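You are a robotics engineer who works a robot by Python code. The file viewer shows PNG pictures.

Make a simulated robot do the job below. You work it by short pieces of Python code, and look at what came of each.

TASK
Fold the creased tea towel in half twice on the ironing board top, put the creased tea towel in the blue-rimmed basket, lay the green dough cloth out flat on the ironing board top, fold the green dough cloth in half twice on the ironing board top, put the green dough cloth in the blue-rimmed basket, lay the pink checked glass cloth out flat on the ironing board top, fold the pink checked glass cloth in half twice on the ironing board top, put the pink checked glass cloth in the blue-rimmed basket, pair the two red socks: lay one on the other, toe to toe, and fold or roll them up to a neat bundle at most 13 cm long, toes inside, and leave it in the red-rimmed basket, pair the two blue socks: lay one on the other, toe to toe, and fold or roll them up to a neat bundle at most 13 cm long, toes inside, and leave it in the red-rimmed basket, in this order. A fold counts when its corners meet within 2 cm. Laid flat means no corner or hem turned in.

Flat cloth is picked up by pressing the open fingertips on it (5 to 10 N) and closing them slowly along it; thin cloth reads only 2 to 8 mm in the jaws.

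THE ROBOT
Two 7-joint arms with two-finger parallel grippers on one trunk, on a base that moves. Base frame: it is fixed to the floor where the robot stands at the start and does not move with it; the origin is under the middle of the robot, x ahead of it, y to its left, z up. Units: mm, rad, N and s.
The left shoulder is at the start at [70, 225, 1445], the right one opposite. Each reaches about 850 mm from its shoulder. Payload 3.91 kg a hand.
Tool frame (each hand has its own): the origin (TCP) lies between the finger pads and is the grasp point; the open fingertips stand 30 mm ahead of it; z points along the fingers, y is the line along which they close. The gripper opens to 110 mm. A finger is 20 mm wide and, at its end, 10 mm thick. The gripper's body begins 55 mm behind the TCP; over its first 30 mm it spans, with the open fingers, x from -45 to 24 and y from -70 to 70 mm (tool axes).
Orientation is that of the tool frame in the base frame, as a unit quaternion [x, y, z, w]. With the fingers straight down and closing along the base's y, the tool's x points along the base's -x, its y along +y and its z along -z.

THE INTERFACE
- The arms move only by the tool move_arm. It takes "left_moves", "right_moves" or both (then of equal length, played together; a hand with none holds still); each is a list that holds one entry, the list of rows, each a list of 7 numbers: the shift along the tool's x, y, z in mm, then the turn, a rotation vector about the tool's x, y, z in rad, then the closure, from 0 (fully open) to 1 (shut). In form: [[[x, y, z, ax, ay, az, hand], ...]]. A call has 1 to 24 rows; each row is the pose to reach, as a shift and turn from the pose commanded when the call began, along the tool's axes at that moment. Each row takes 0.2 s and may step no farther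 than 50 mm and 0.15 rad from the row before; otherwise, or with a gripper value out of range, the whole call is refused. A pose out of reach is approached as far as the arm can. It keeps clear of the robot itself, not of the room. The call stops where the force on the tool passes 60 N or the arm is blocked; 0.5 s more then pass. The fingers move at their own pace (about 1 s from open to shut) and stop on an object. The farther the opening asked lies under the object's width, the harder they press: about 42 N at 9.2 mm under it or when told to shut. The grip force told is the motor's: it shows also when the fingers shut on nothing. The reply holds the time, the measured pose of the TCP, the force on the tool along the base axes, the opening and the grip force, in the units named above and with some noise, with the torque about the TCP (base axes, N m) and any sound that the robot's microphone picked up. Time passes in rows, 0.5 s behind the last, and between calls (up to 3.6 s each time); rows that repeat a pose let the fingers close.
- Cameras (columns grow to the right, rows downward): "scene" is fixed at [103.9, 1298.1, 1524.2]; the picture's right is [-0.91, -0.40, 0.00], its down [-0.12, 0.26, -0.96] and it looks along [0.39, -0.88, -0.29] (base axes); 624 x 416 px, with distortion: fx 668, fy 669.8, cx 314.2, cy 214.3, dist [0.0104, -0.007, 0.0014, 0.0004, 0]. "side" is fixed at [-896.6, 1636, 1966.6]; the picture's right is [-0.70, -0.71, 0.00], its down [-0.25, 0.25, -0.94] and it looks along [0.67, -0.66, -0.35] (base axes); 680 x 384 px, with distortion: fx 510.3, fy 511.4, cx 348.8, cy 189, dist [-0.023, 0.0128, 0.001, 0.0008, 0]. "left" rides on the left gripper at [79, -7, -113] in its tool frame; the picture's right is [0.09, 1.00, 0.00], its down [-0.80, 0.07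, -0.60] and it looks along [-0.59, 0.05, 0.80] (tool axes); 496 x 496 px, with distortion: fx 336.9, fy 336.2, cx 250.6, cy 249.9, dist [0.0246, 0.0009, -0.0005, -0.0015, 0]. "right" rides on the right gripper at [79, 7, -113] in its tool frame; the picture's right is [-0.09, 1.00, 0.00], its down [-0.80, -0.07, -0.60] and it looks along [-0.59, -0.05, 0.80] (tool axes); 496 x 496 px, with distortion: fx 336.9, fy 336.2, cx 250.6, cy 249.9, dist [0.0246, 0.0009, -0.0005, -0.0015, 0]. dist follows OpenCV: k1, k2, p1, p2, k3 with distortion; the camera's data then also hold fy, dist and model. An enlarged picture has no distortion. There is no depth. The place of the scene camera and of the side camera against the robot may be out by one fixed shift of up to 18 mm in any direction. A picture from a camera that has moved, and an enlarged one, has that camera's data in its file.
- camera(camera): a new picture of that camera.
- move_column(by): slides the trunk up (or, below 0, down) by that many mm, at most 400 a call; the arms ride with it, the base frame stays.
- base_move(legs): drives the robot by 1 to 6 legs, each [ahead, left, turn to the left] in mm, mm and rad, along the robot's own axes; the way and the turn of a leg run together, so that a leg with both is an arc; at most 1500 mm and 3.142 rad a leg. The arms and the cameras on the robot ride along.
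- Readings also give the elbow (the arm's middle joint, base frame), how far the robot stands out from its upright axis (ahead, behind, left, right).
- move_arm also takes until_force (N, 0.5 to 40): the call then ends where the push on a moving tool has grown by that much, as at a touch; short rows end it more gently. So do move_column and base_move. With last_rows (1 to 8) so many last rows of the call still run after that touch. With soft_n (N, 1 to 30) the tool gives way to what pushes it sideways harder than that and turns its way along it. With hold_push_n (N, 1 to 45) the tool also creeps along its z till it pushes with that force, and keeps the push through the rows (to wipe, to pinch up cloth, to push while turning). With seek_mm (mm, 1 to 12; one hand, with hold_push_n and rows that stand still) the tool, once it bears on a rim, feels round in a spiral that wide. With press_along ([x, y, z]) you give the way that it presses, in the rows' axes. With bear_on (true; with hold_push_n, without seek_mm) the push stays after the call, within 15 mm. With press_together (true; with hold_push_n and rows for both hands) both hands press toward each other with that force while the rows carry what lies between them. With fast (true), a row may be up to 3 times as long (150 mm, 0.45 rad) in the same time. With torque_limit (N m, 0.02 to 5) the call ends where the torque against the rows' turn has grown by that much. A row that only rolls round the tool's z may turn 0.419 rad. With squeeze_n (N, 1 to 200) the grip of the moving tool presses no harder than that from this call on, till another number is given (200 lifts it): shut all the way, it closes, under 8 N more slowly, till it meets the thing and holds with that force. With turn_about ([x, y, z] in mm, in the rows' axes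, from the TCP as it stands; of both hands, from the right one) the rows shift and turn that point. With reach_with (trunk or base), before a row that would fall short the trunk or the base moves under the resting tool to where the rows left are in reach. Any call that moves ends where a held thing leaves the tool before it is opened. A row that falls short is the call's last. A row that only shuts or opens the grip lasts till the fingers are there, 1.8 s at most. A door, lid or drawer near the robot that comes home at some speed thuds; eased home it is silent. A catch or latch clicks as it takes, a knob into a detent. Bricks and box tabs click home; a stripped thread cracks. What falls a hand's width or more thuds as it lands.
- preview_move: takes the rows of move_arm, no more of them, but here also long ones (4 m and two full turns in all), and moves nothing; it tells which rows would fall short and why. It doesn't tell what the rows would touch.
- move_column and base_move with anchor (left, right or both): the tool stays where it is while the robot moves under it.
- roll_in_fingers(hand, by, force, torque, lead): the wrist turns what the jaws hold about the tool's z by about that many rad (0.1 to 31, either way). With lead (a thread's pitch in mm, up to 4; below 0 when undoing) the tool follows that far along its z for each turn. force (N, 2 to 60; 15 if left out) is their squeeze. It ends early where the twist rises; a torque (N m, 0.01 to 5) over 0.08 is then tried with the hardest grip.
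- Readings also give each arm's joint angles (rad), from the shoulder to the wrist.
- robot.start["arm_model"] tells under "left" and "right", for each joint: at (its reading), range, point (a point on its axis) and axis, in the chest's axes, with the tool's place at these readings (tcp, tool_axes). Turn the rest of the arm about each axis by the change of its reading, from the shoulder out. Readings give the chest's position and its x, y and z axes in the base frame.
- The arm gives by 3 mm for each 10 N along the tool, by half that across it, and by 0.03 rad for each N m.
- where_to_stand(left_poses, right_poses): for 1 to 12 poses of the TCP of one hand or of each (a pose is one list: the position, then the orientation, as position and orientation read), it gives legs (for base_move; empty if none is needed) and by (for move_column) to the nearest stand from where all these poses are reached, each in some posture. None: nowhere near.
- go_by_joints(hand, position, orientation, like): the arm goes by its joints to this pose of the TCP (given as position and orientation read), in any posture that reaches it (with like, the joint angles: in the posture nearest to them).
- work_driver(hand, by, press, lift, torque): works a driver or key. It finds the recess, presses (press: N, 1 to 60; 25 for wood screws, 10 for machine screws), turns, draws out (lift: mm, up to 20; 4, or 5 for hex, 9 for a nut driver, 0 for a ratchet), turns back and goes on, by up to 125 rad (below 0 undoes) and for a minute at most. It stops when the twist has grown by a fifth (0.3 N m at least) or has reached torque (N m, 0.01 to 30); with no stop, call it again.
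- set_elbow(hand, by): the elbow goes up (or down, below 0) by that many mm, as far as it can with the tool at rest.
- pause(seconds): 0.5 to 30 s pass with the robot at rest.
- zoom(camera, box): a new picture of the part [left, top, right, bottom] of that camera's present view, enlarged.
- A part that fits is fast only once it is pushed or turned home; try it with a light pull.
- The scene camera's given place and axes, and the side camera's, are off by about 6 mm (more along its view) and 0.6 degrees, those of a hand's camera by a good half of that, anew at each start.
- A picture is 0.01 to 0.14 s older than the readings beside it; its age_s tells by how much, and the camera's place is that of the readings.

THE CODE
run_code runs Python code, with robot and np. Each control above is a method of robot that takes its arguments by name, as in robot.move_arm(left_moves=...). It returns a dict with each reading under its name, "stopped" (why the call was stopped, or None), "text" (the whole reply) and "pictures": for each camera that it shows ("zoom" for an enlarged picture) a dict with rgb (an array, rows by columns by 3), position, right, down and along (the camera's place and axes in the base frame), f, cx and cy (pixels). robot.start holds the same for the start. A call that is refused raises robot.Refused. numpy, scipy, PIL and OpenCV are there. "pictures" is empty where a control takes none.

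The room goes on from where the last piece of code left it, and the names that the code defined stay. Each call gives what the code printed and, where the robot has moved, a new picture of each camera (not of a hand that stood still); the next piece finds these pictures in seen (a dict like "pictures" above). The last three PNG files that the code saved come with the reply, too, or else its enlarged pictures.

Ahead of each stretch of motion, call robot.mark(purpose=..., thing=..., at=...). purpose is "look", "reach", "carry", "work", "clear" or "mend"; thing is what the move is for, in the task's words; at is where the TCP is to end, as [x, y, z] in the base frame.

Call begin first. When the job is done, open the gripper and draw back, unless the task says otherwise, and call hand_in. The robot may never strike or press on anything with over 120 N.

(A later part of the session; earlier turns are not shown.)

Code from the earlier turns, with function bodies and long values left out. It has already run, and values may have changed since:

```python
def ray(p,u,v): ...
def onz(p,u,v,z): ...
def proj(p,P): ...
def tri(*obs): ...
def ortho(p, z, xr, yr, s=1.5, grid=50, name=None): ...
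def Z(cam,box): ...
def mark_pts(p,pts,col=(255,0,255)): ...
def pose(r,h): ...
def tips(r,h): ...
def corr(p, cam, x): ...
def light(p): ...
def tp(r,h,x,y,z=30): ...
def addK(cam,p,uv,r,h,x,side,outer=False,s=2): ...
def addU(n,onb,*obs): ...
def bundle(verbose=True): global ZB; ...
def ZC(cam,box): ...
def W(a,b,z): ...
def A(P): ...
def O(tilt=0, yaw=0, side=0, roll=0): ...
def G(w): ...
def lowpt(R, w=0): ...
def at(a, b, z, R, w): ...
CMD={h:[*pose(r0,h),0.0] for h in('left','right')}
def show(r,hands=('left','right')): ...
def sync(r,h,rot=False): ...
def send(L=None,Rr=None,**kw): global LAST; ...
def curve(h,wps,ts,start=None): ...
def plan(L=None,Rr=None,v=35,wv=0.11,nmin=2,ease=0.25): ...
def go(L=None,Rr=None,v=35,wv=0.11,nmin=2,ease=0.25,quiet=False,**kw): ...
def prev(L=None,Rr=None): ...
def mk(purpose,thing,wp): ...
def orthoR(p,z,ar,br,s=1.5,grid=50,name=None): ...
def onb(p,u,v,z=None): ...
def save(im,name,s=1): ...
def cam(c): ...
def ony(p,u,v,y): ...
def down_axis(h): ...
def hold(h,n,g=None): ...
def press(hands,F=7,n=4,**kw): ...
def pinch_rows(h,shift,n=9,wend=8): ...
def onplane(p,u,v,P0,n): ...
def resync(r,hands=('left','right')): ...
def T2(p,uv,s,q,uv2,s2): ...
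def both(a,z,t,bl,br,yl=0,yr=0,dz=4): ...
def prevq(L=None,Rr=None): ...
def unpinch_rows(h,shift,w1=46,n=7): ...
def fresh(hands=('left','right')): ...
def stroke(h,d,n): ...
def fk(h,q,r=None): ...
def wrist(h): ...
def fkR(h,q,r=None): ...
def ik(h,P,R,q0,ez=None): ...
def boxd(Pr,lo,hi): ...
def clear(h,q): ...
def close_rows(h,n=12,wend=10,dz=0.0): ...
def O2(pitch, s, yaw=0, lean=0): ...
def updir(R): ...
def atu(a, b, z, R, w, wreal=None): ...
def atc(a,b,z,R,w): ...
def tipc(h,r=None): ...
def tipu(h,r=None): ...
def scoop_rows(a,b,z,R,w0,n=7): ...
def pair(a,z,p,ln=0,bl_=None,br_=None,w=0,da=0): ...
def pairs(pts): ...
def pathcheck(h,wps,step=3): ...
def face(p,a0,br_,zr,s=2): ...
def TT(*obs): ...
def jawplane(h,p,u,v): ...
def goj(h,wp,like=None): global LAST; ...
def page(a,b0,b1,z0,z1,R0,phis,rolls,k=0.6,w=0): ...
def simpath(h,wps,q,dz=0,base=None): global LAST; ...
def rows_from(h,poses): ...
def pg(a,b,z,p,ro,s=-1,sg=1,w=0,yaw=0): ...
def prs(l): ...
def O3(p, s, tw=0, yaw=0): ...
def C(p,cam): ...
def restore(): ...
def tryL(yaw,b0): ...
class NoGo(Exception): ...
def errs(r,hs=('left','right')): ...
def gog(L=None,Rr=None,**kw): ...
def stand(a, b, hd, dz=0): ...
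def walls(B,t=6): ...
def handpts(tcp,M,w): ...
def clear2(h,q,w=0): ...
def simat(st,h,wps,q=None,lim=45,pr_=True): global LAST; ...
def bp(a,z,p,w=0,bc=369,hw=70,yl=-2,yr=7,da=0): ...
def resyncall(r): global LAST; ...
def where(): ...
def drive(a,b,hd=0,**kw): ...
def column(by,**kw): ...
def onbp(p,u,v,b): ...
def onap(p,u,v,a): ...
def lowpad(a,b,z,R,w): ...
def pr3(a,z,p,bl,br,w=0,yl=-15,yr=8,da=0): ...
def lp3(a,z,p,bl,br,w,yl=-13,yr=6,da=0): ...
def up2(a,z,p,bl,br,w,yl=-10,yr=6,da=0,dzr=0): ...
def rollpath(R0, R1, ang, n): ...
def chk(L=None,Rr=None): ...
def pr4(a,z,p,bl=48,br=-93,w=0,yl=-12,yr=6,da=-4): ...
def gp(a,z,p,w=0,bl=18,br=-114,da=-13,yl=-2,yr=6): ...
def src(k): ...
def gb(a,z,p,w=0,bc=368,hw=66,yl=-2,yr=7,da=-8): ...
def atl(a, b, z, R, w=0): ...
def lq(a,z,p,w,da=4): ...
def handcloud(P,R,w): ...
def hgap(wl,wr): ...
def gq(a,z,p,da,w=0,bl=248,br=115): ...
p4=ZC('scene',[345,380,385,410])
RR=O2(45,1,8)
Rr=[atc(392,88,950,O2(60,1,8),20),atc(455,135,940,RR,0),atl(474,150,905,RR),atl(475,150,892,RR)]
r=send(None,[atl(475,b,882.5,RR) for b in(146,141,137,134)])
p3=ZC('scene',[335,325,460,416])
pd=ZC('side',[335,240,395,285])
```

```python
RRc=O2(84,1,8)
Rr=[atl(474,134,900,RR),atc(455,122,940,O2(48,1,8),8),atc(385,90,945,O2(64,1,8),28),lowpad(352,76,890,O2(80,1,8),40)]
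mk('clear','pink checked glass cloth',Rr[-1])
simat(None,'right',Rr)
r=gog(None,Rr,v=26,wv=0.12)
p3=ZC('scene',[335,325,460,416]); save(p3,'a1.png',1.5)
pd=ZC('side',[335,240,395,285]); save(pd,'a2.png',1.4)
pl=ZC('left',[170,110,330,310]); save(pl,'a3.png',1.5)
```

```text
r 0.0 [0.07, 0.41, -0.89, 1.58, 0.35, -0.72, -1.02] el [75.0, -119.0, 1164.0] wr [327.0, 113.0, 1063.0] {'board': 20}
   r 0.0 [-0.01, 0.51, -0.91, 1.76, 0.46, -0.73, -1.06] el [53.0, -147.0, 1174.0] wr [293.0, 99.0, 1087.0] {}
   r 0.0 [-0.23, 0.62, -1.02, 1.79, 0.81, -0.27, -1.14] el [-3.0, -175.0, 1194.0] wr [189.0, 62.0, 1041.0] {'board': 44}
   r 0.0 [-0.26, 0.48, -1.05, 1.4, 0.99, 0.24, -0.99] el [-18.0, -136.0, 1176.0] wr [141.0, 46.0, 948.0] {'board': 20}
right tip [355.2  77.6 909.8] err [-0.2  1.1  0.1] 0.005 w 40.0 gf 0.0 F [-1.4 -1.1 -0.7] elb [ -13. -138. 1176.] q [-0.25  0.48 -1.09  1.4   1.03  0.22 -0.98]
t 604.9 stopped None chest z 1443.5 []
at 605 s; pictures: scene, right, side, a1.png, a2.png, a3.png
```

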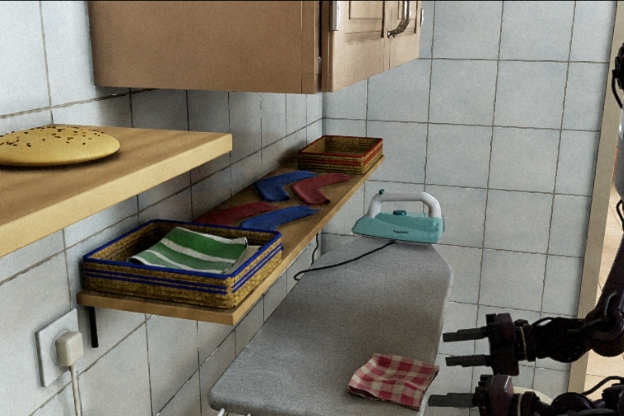

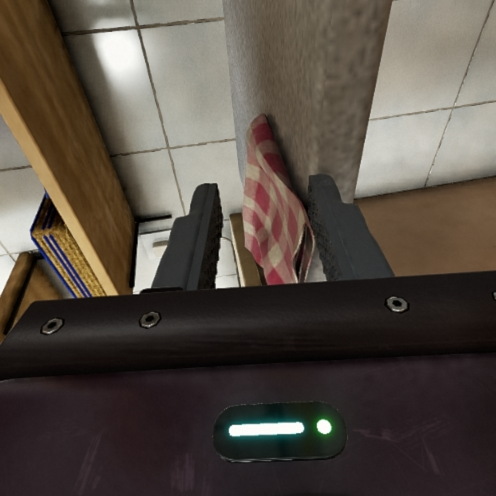

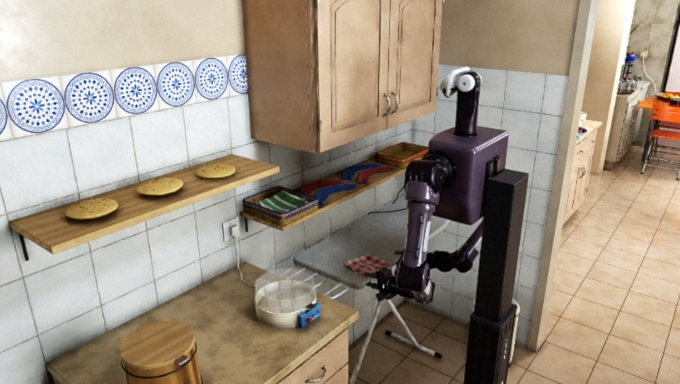

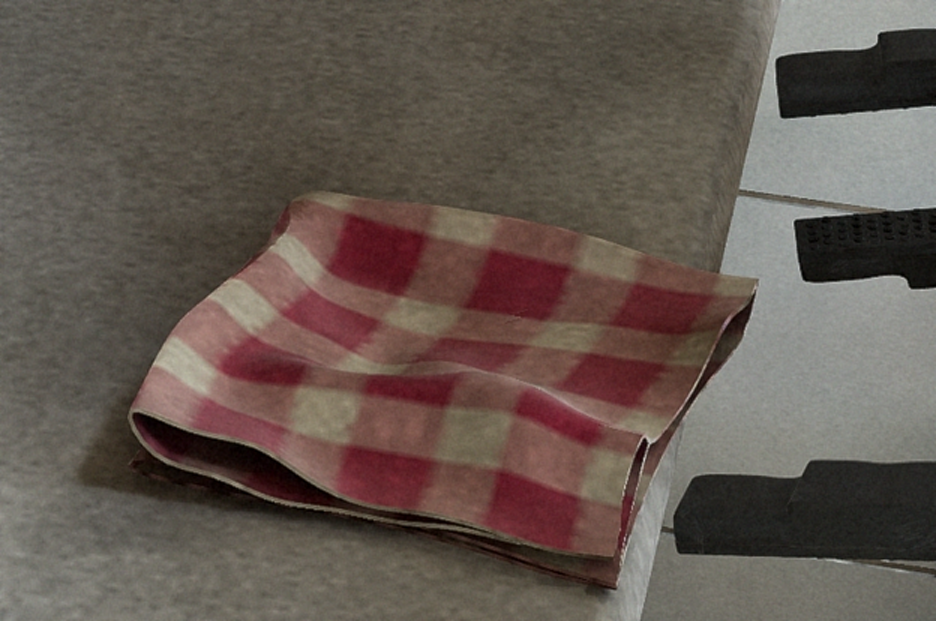

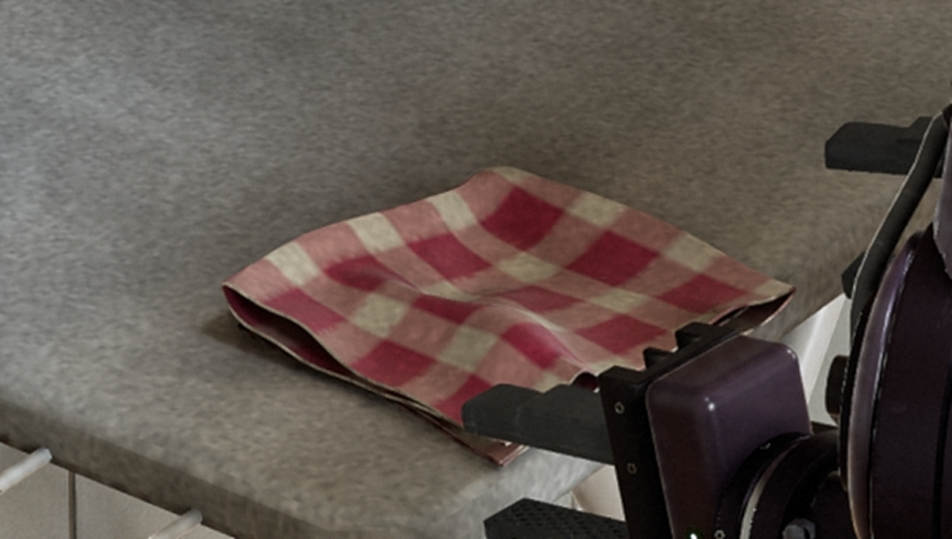

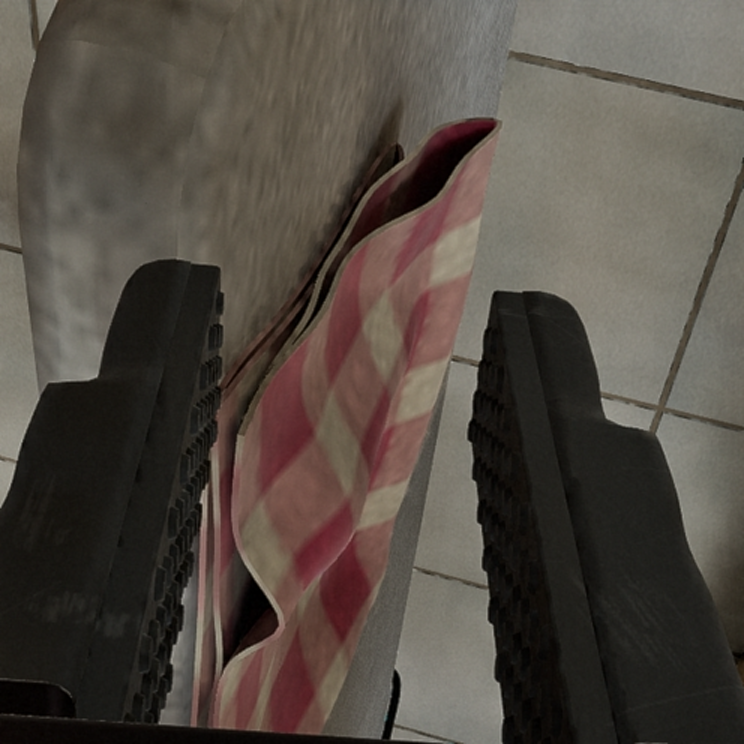

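```python
p5=ZC('scene',[405,392,432,416]); save(p5,'a1.png',1.3)
print('top',TT((p3,614/1.5,557/1.5),(pl,239/1.5,433/1.5)),'bot',onb(p3,616/1.5,588/1.5,881))
print('F',TT((p3,131/1.5,414/1.5),(pd,222/1.4,286/1.4),(pl,499/1.5,121/1.5)),'lower far',TT((p3,130/1.5,464/1.5),(pl,399/1.5,145/1.5)))
print('P',TT((p3,758/1.5,280/1.5),(pd,795/1.4,286/1.4)))
pr=ZC('right',[250,190,340,290]); save(pr,'a2.png',1.3)
```

```text
top (array([380. , 251.8, 886.5]), [0.0, 0.0]) bot [378.6 256.6 881. ]
F (array([503.7, 249. , 904.8]), [0.7, 0.9, 0.9]) lower far (array([507.1, 235.5, 882.2]), [0.5, 0.5])
P (array([359.1, 100.2, 886.4]), [0.4, 0.4])
at 605 s; pictures: a1.png, a2.png
```

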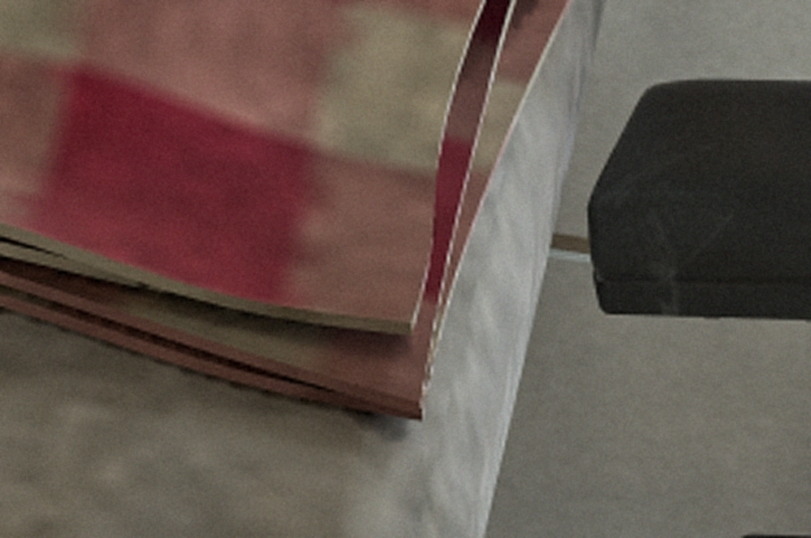

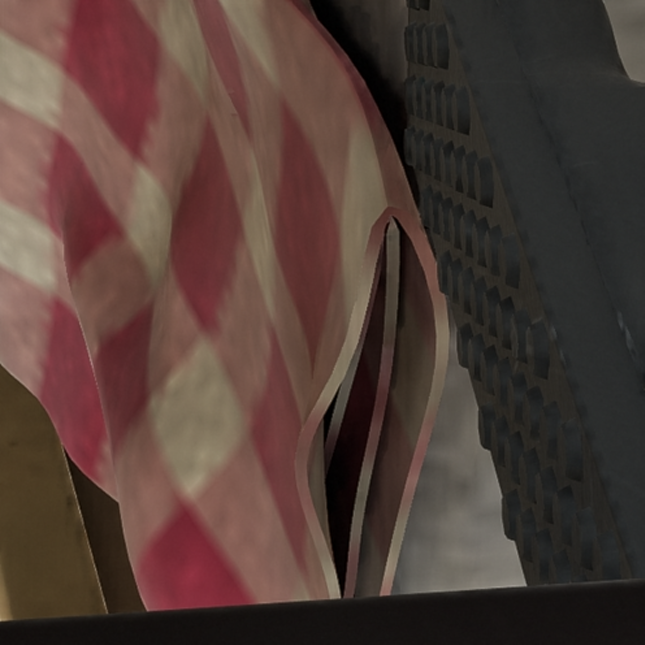

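```python
fresh()
path=[lowpad(354,82,872,RRc,40),lowpad(365,100,864,RRc,40),lowpad(367,113,868,RRc,38),lowpad(368.5,113,880,RRc,30)]
mk('reach','pink checked glass cloth',path[-1])
r=gog(None,path,v=14,wv=0.08,quiet=True)
rows=[lowpad(368.8,113,881.5,RRc,w) for w in (20,10,0,0,0)]
r=send(None,rows); show(r,['right'])
pr=ZC('right',[200,110,340,290]); save(pr,'a2.png',1.3)
p3=ZC('scene',[400,345,460,416]); save(p3,'a1.png',1.5)
```

```text
right tip [369.1 112.6 882.1] err [ 0.3 -0.4  0.7] 0.004 w 2.6 gf 42.5 F [-0.2 -1.6  0.2] elb [ 1.000e+00 -7.700e+01  1.153e+03] q [-0.18  0.27 -1.06  1.1   1.04  0.37 -0.92]
t 607.9 stopped None chest z 1443.6 []
at 608 s; pictures: scene, right, side, a2.png, a1.png
```

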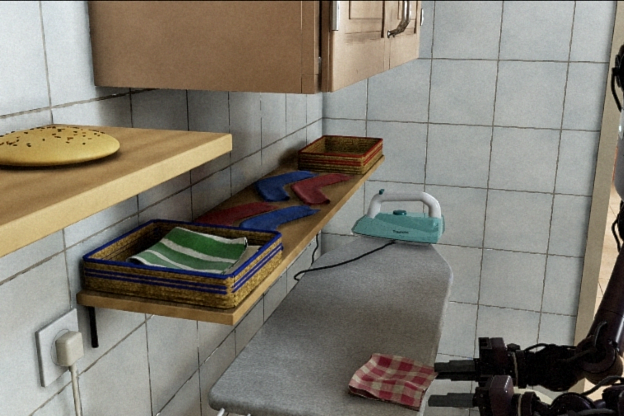

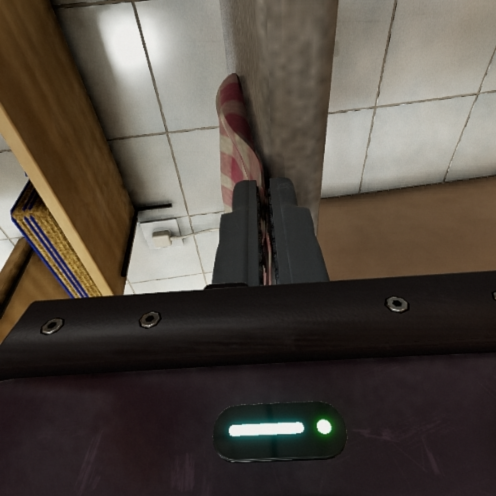

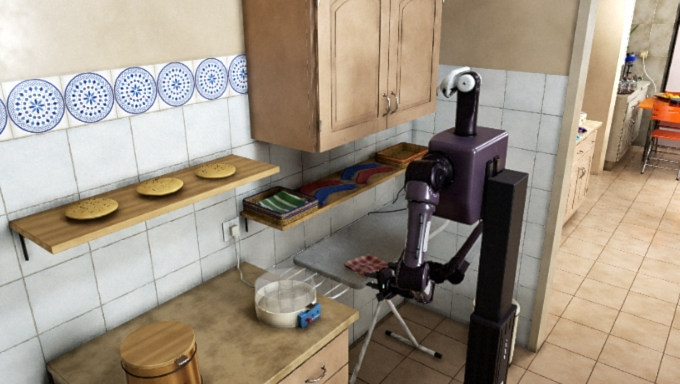

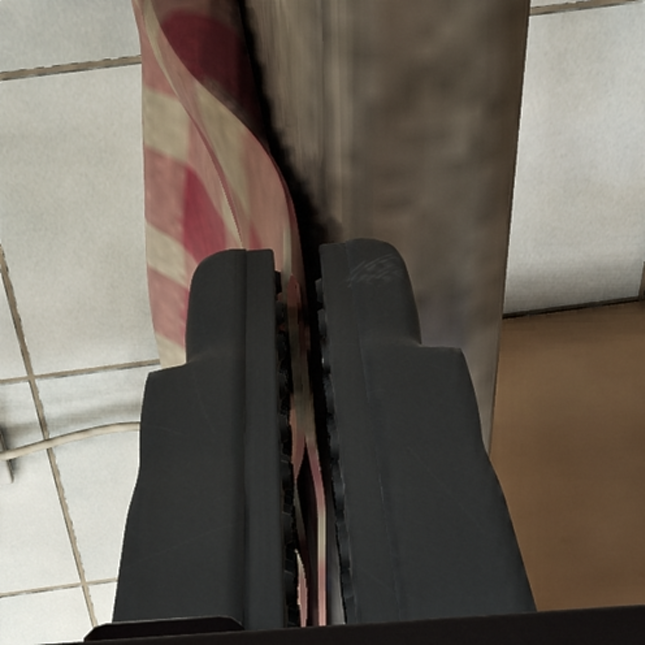

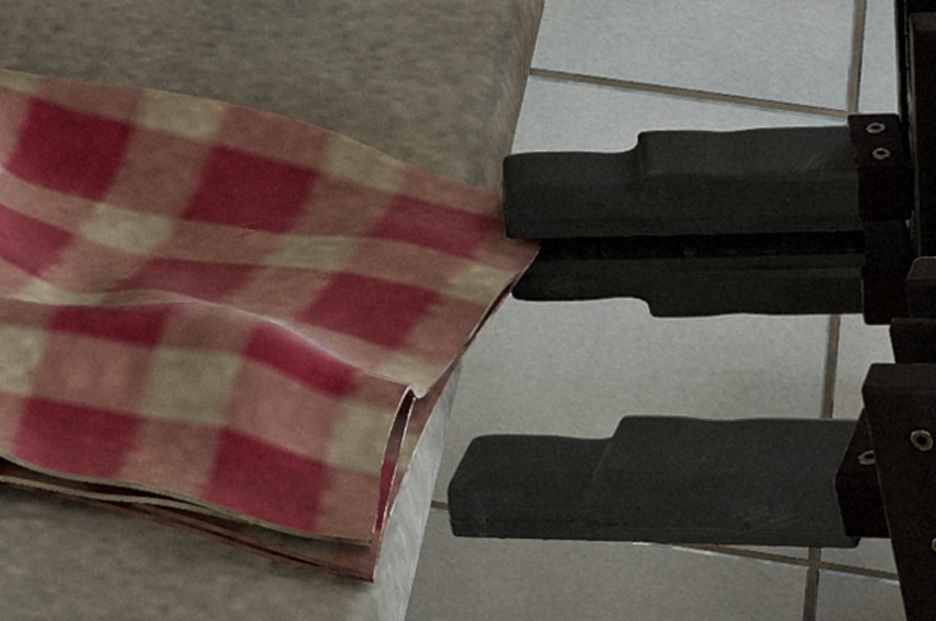

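```python
RL10=O2(84,-1,-12)
Lp=[lowpad(348,280,876,O2(80,-1,-11),36),lowpad(358,262,858,RL10,44)]
Rp=[lowpad(354,96,883,RRc,0),lowpad(339,79,883,RRc,0)]
mk('carry','pink checked glass cloth',Rp[-1])
r=gog(Lp,Rp,v=9,wv=0.08)
p3=ZC('scene',[400,345,470,416]); save(p3,'a1.png',1.5)
pl=ZC('left',[150,140,330,320]); save(pl,'a2.png',1.4)
```

```text
left tip [359.6 261.4 880.2] err [-0.7 -0.3  0.3] 0.004 w 44.4 gf 0.2 F [-1.   1.7  1.7] elb [  16.  481. 1148.] q [-0.12  0.21 -1.2   1.02  1.1   0.34 -0.9 ]
right tip [339.7  78.2 882.9] err [ 0.7 -0.9  0.1] 0.006 w 2.6 gf 41.8 F [-1.5 -0.3 -1.6] elb [ -18. -102. 1163.] q [-0.26  0.36 -1.05  1.16  1.07  0.4  -0.88]
t 609.8 stopped None chest z 1443.5 []
at 610 s; pictures: scene, right, left, side, a1.png, a2.png
```

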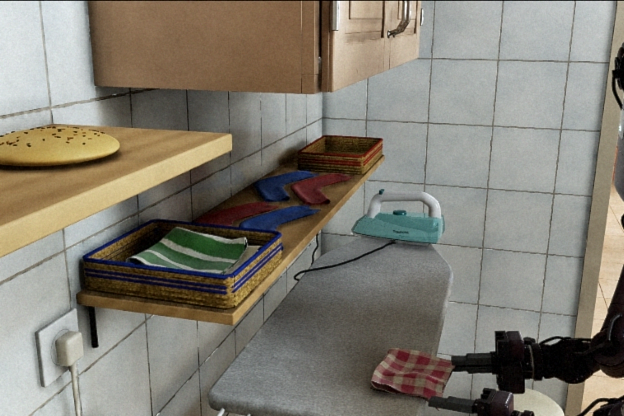

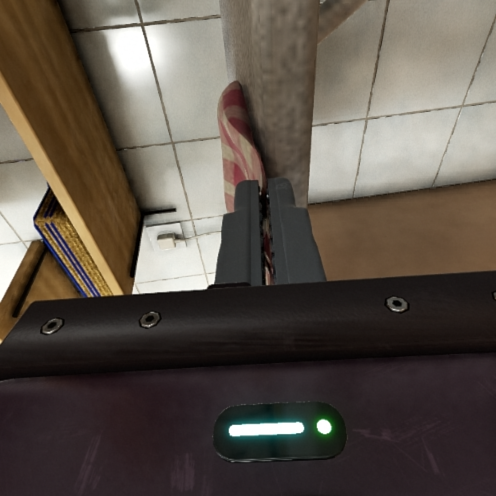

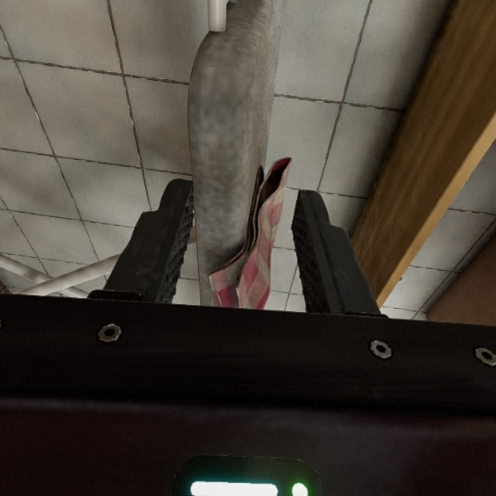

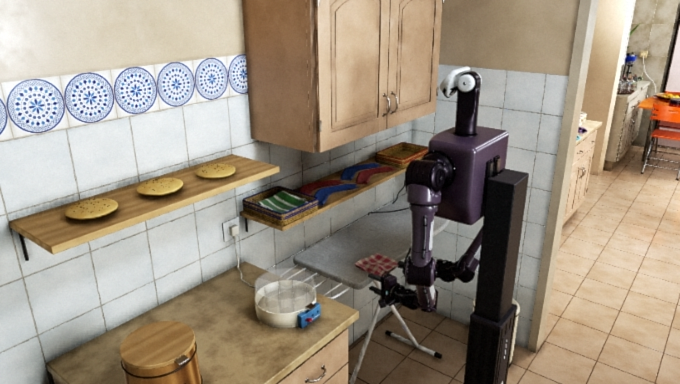

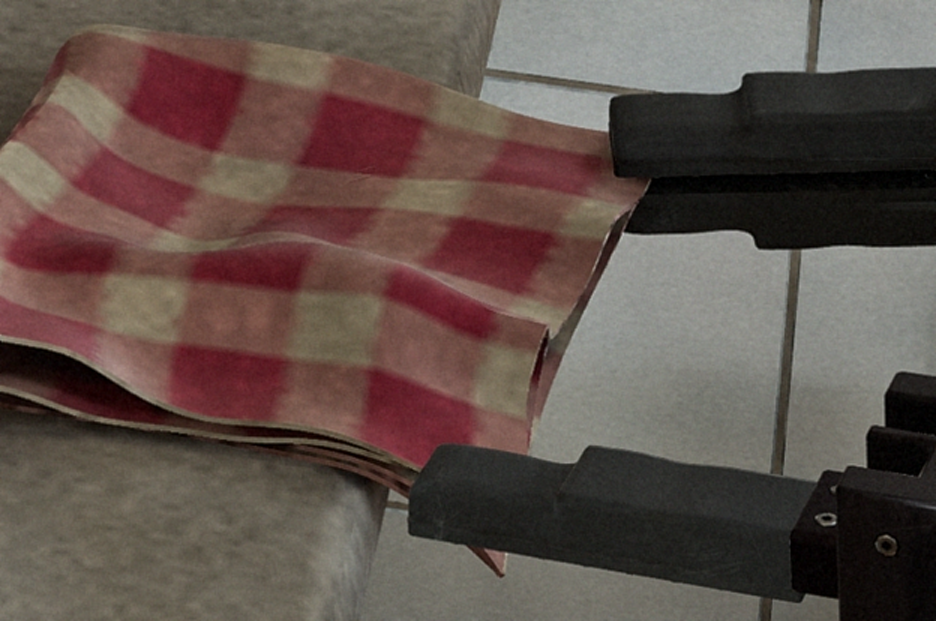

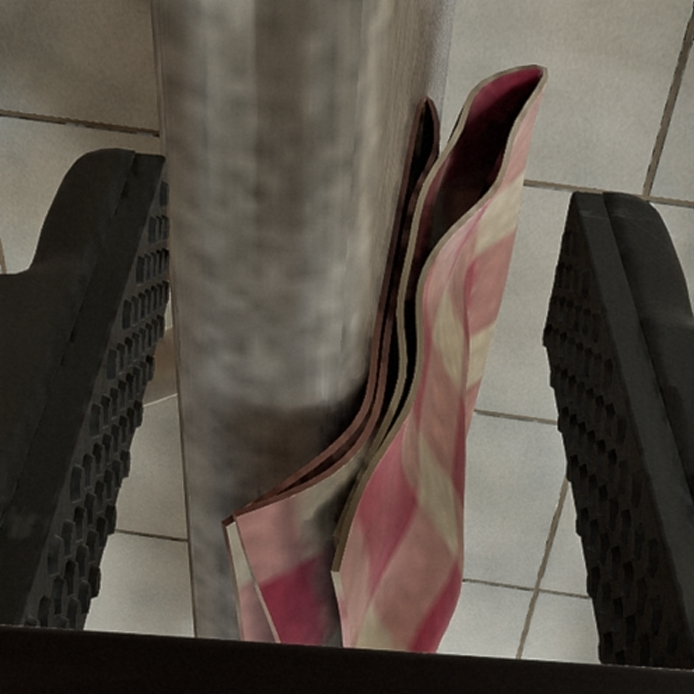

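```python
c=TT((p3,503/1.5,576/1.5),(pl,226/1.4,522/1.4)); print(c,[onbp(pl,u/1.4,v/1.4,c[0][1]) for u,v in((290,492),(350,445),(375,400),(336,572))])
bb=float(c[0][1])-10
Lp=[lowpad(364,240,852,RL10,48),lowpad(366,bb,853,RL10,48),lowpad(366,bb,863,RL10,42),lowpad(363,bb,871,RL10,36),lowpad(360,bb,877,RL10,32),lowpad(359,bb,882.5,RL10,30)]
mk('reach','pink checked glass cloth',Lp[-1])
print(prevq(Lp,None), c[0][2])
```

```text
(array([347.6, 221.5, 866. ]), [0.3, 0.3]) [array([354. , 221.5, 873.9]), array([364.1, 221.5, 880.9]), array([373.5, 221.5, 883.3]), array([341.8, 221.5, 882.2])]
ok 866.0
at 610 s; pictures: scene, side
```

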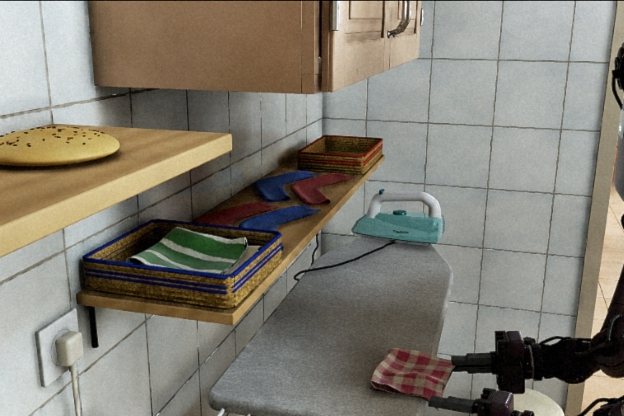

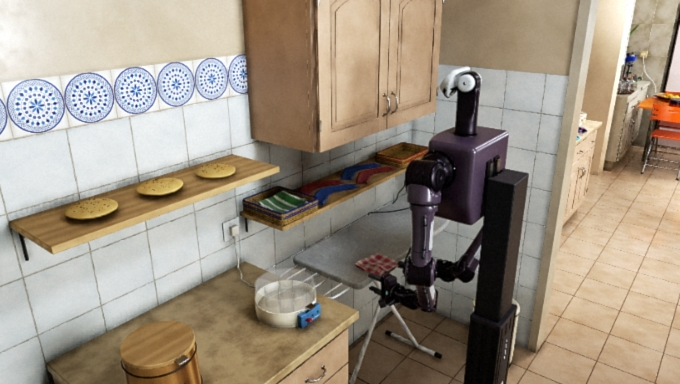

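```python
Lp=[lowpad(364,240,852,RL10,48),lowpad(366,210,853,RL10,48),lowpad(366,210,863,RL10,42),lowpad(363,210,871,RL10,36),lowpad(360,210,877,RL10,32),lowpad(359,210,882.5,RL10,30)]
r=gog(Lp,None,v=11,wv=0.08)
p3=ZC('scene',[410,355,470,416]); save(p3,'a1.png',1.5)
pl=ZC('left',[170,140,330,300]); save(pl,'a2.png',1.4)
```

```text
left tip [359.8 209.5 896.7] err [-0.7 -0.3 -0.7] 0.006 w 30.1 gf 0.1 F [-2.   1.   1.7] elb [  21.  454. 1146.] q [-0.1   0.12 -1.26  1.01  1.13  0.28 -0.96]
t 611.8 stopped None chest z 1444.7 []
at 612 s; pictures: scene, left, side, a1.png, a2.png
```

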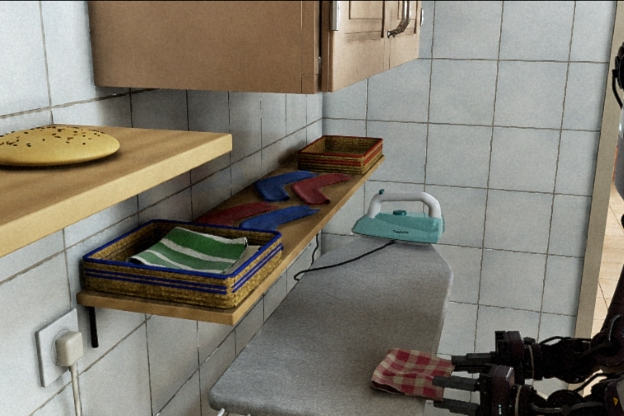

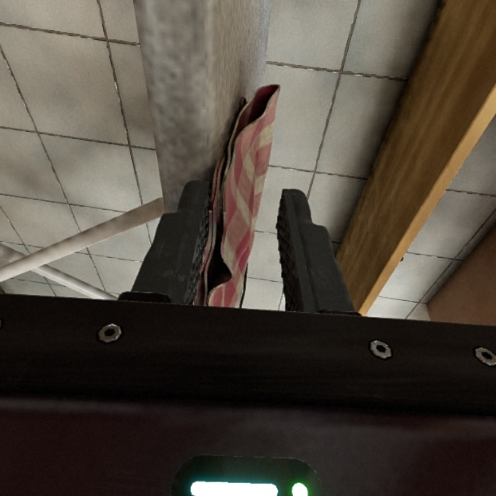

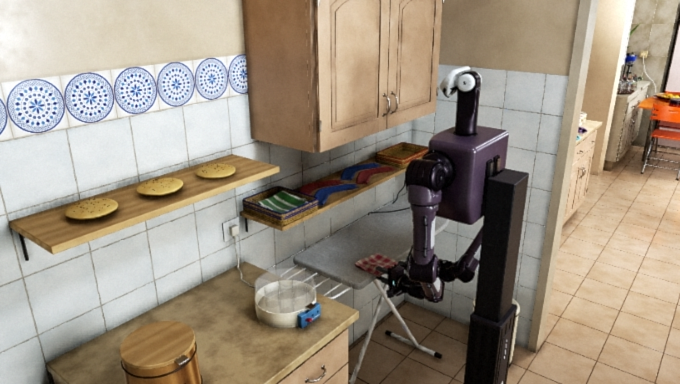

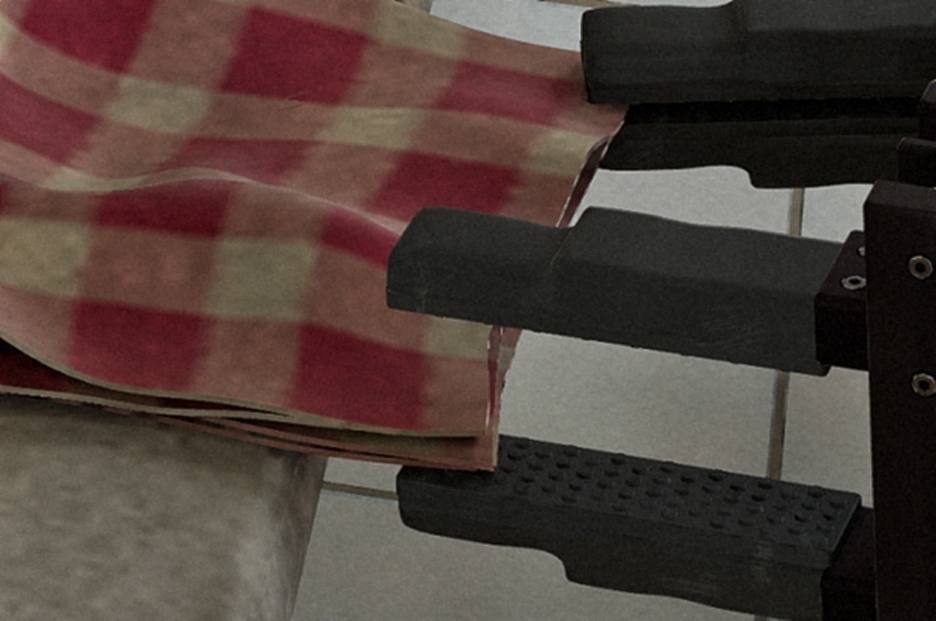

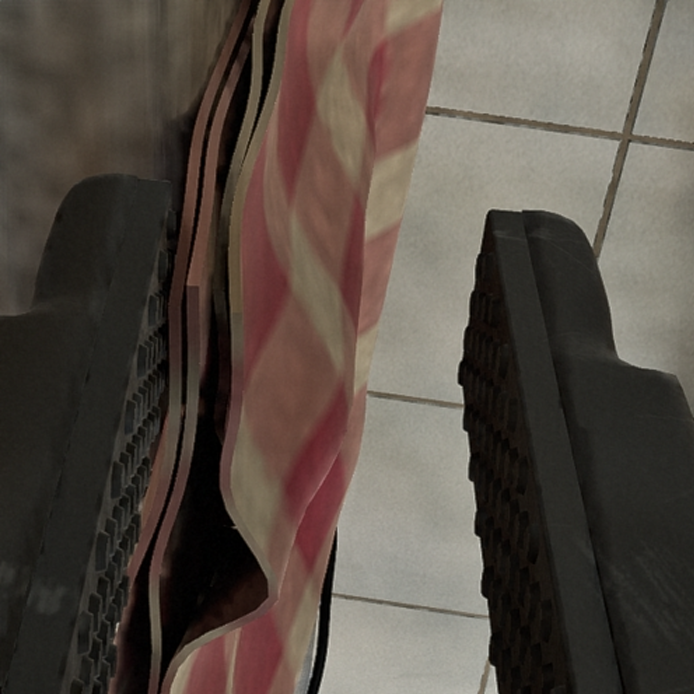

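```python
r=send([lowpad(359,210,883,RL10,w) for w in (20,10,0,0,0)],None); show(r,['left'])
rows=[lowpad(339.5,79,882.5,RRc,w) for w in (12,22,22)]+[lowpad(346,79,880,RRc,24),lowpad(353,80,880,RRc,24),lowpad(353,80,882.5,RRc,20)]
r=send(None,rows); show(r,['right'])
pr=ZC('right',[190,110,350,270]); save(pr,'a3.png',1.2)
pb=ZC('scene',[75,205,295,315]); save(pb,'a1.png',1.7)
pd=ZC('side',[238,180,325,235]); save(pd,'a2.png',1.5)
```

```text
left tip [358.9 209.5 883.5] err [-0.2 -0.6  0.4] 0.006 w 3.5 gf 41.8 F [-1.3 -0.2  4.4] elb [  23.  438. 1145.] q [-0.09  0.07 -1.23  0.9   1.13  0.34 -0.92]
t 612.8 stopped None chest z 1444.7 []
right tip [354.5  79.4 892.6] err [ 0.5 -0.9  0.2] 0.003 w 19.8 gf 0.1 F [-2.7 -1.2 -1.5] elb [ -12. -107. 1165.] q [-0.24  0.37 -1.05  1.2   1.05  0.37 -0.9 ]
t 614.9 stopped None chest z 1444.7 []
at 615 s; pictures: scene, right, left, side, a3.png, a1.png, a2.png
```

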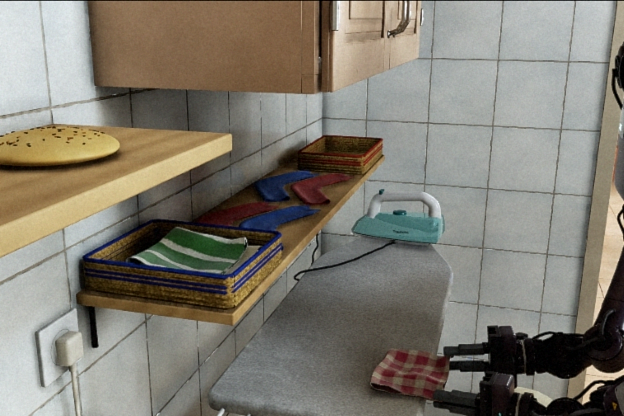

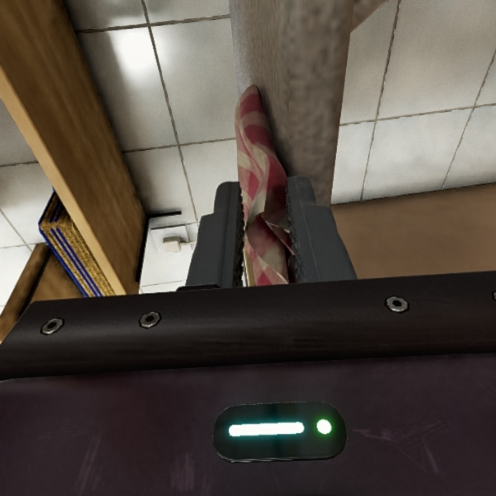

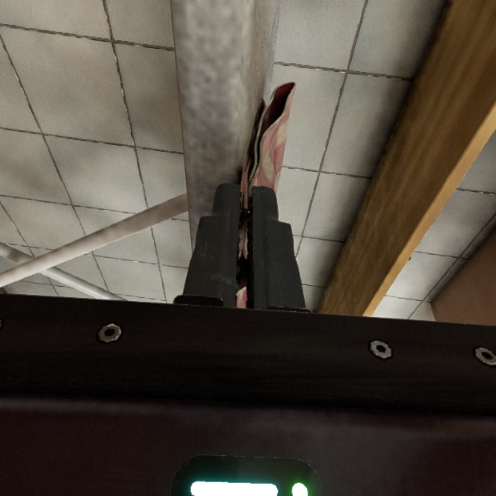

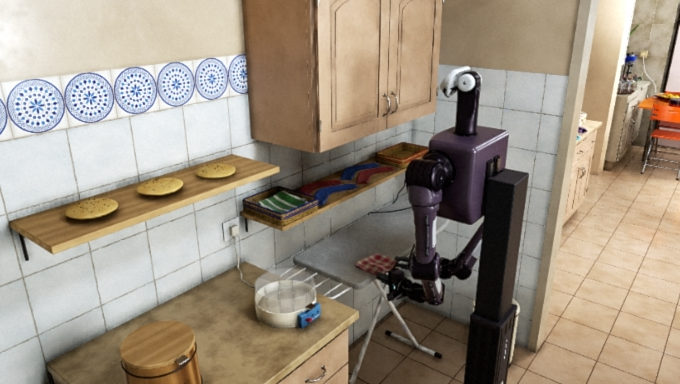

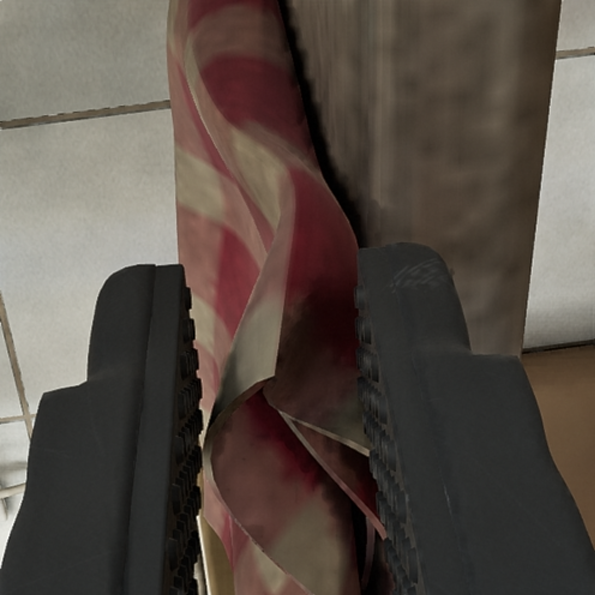

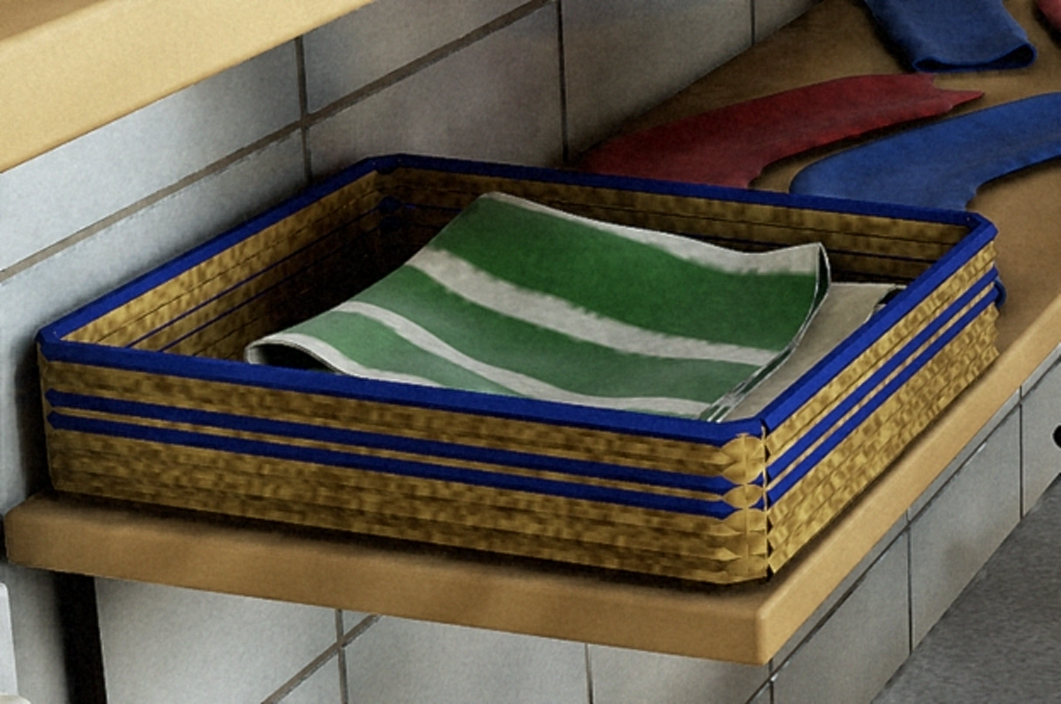

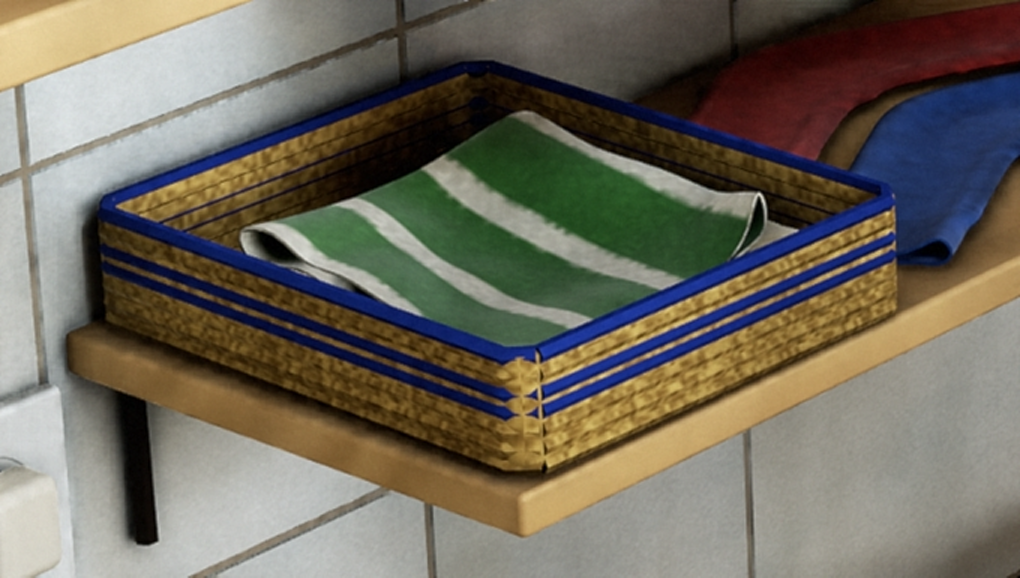

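```python
p3=ZC('scene',[425,340,470,385]); save(p3,'a1.png',1.5)
pr=ZC('right',[225,180,315,290]); save(pr,'a2.png',1.5)
for nm,(a_,b_) in dict(Q=((492,194),(519,112)),P=((820,243),(756,192)),FL=((246,351),(241,232)),s1=((407,262),(432,165)),s2=((331,311),(340,203)),n1=((775,362),(690,281))).items():
    print(nm,TT((pb,a_[0]/1.7,a_[1]/1.7),(pd,b_[0]/1.5,b_[1]/1.5)))
```

```text
Q (array([ 788.4,  306.9, 1185.6]), [0.3, 0.3])
P (array([ 673.5,  292.7, 1174.3]), [0.3, 0.3])
FL (array([ 799. ,  449.9, 1177.4]), [0.5, 0.5])
s1 (array([ 801.9,  343.8, 1171.3]), [0.6, 0.6])
s2 (array([ 801.3,  395.5, 1171.5]), [0.5, 0.5])
n1 (array([ 676.3,  329.2, 1145.8]), [1.5, 1.5])
at 615 s; pictures: a1.png, a2.png
```

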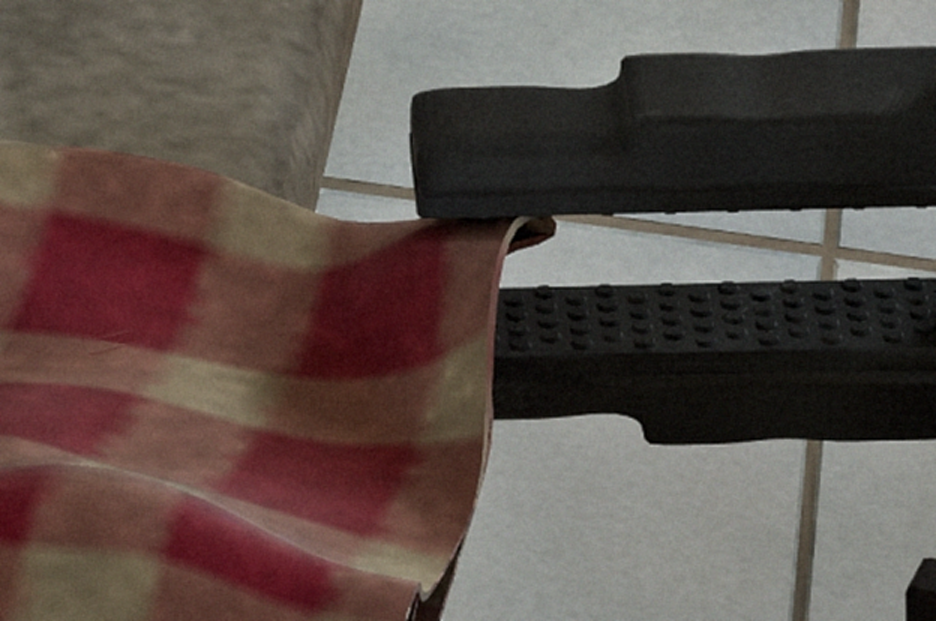

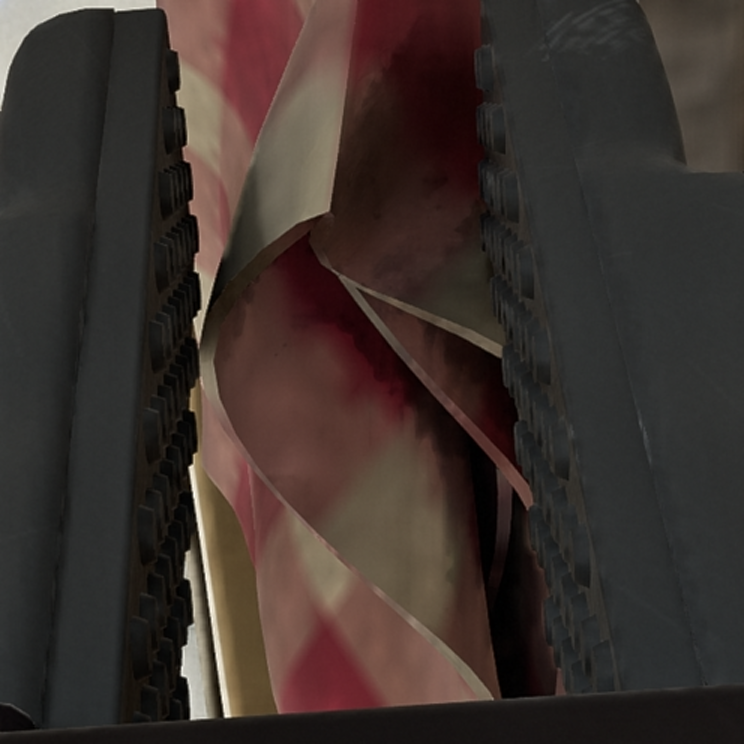

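```python
mk('mend','pink checked glass cloth',lowpad(346,79,882,RRc,20))
r=send(None,[lowpad(350,79.5,882,RRc,20),lowpad(346.5,79,882,RRc,20)]); show(r,['right'])
p3=ZC('scene',[425,340,470,385]); save(p3,'a1.png',1.2)
pr=ZC('right',[225,170,315,290]); save(pr,'a2.png',1.3)
```

```text
right tip [347.9  78.1 892.1] err [ 0.3 -1.1  0.2] 0.003 w 19.8 gf 0.0 F [-1.7 -1.1 -1. ] elb [ -15. -108. 1166.] q [-0.25  0.38 -1.05  1.2   1.06  0.38 -0.9 ]
t 615.7 stopped None chest z 1444.7 []
at 616 s; pictures: scene, right, side, a1.png, a2.png
```

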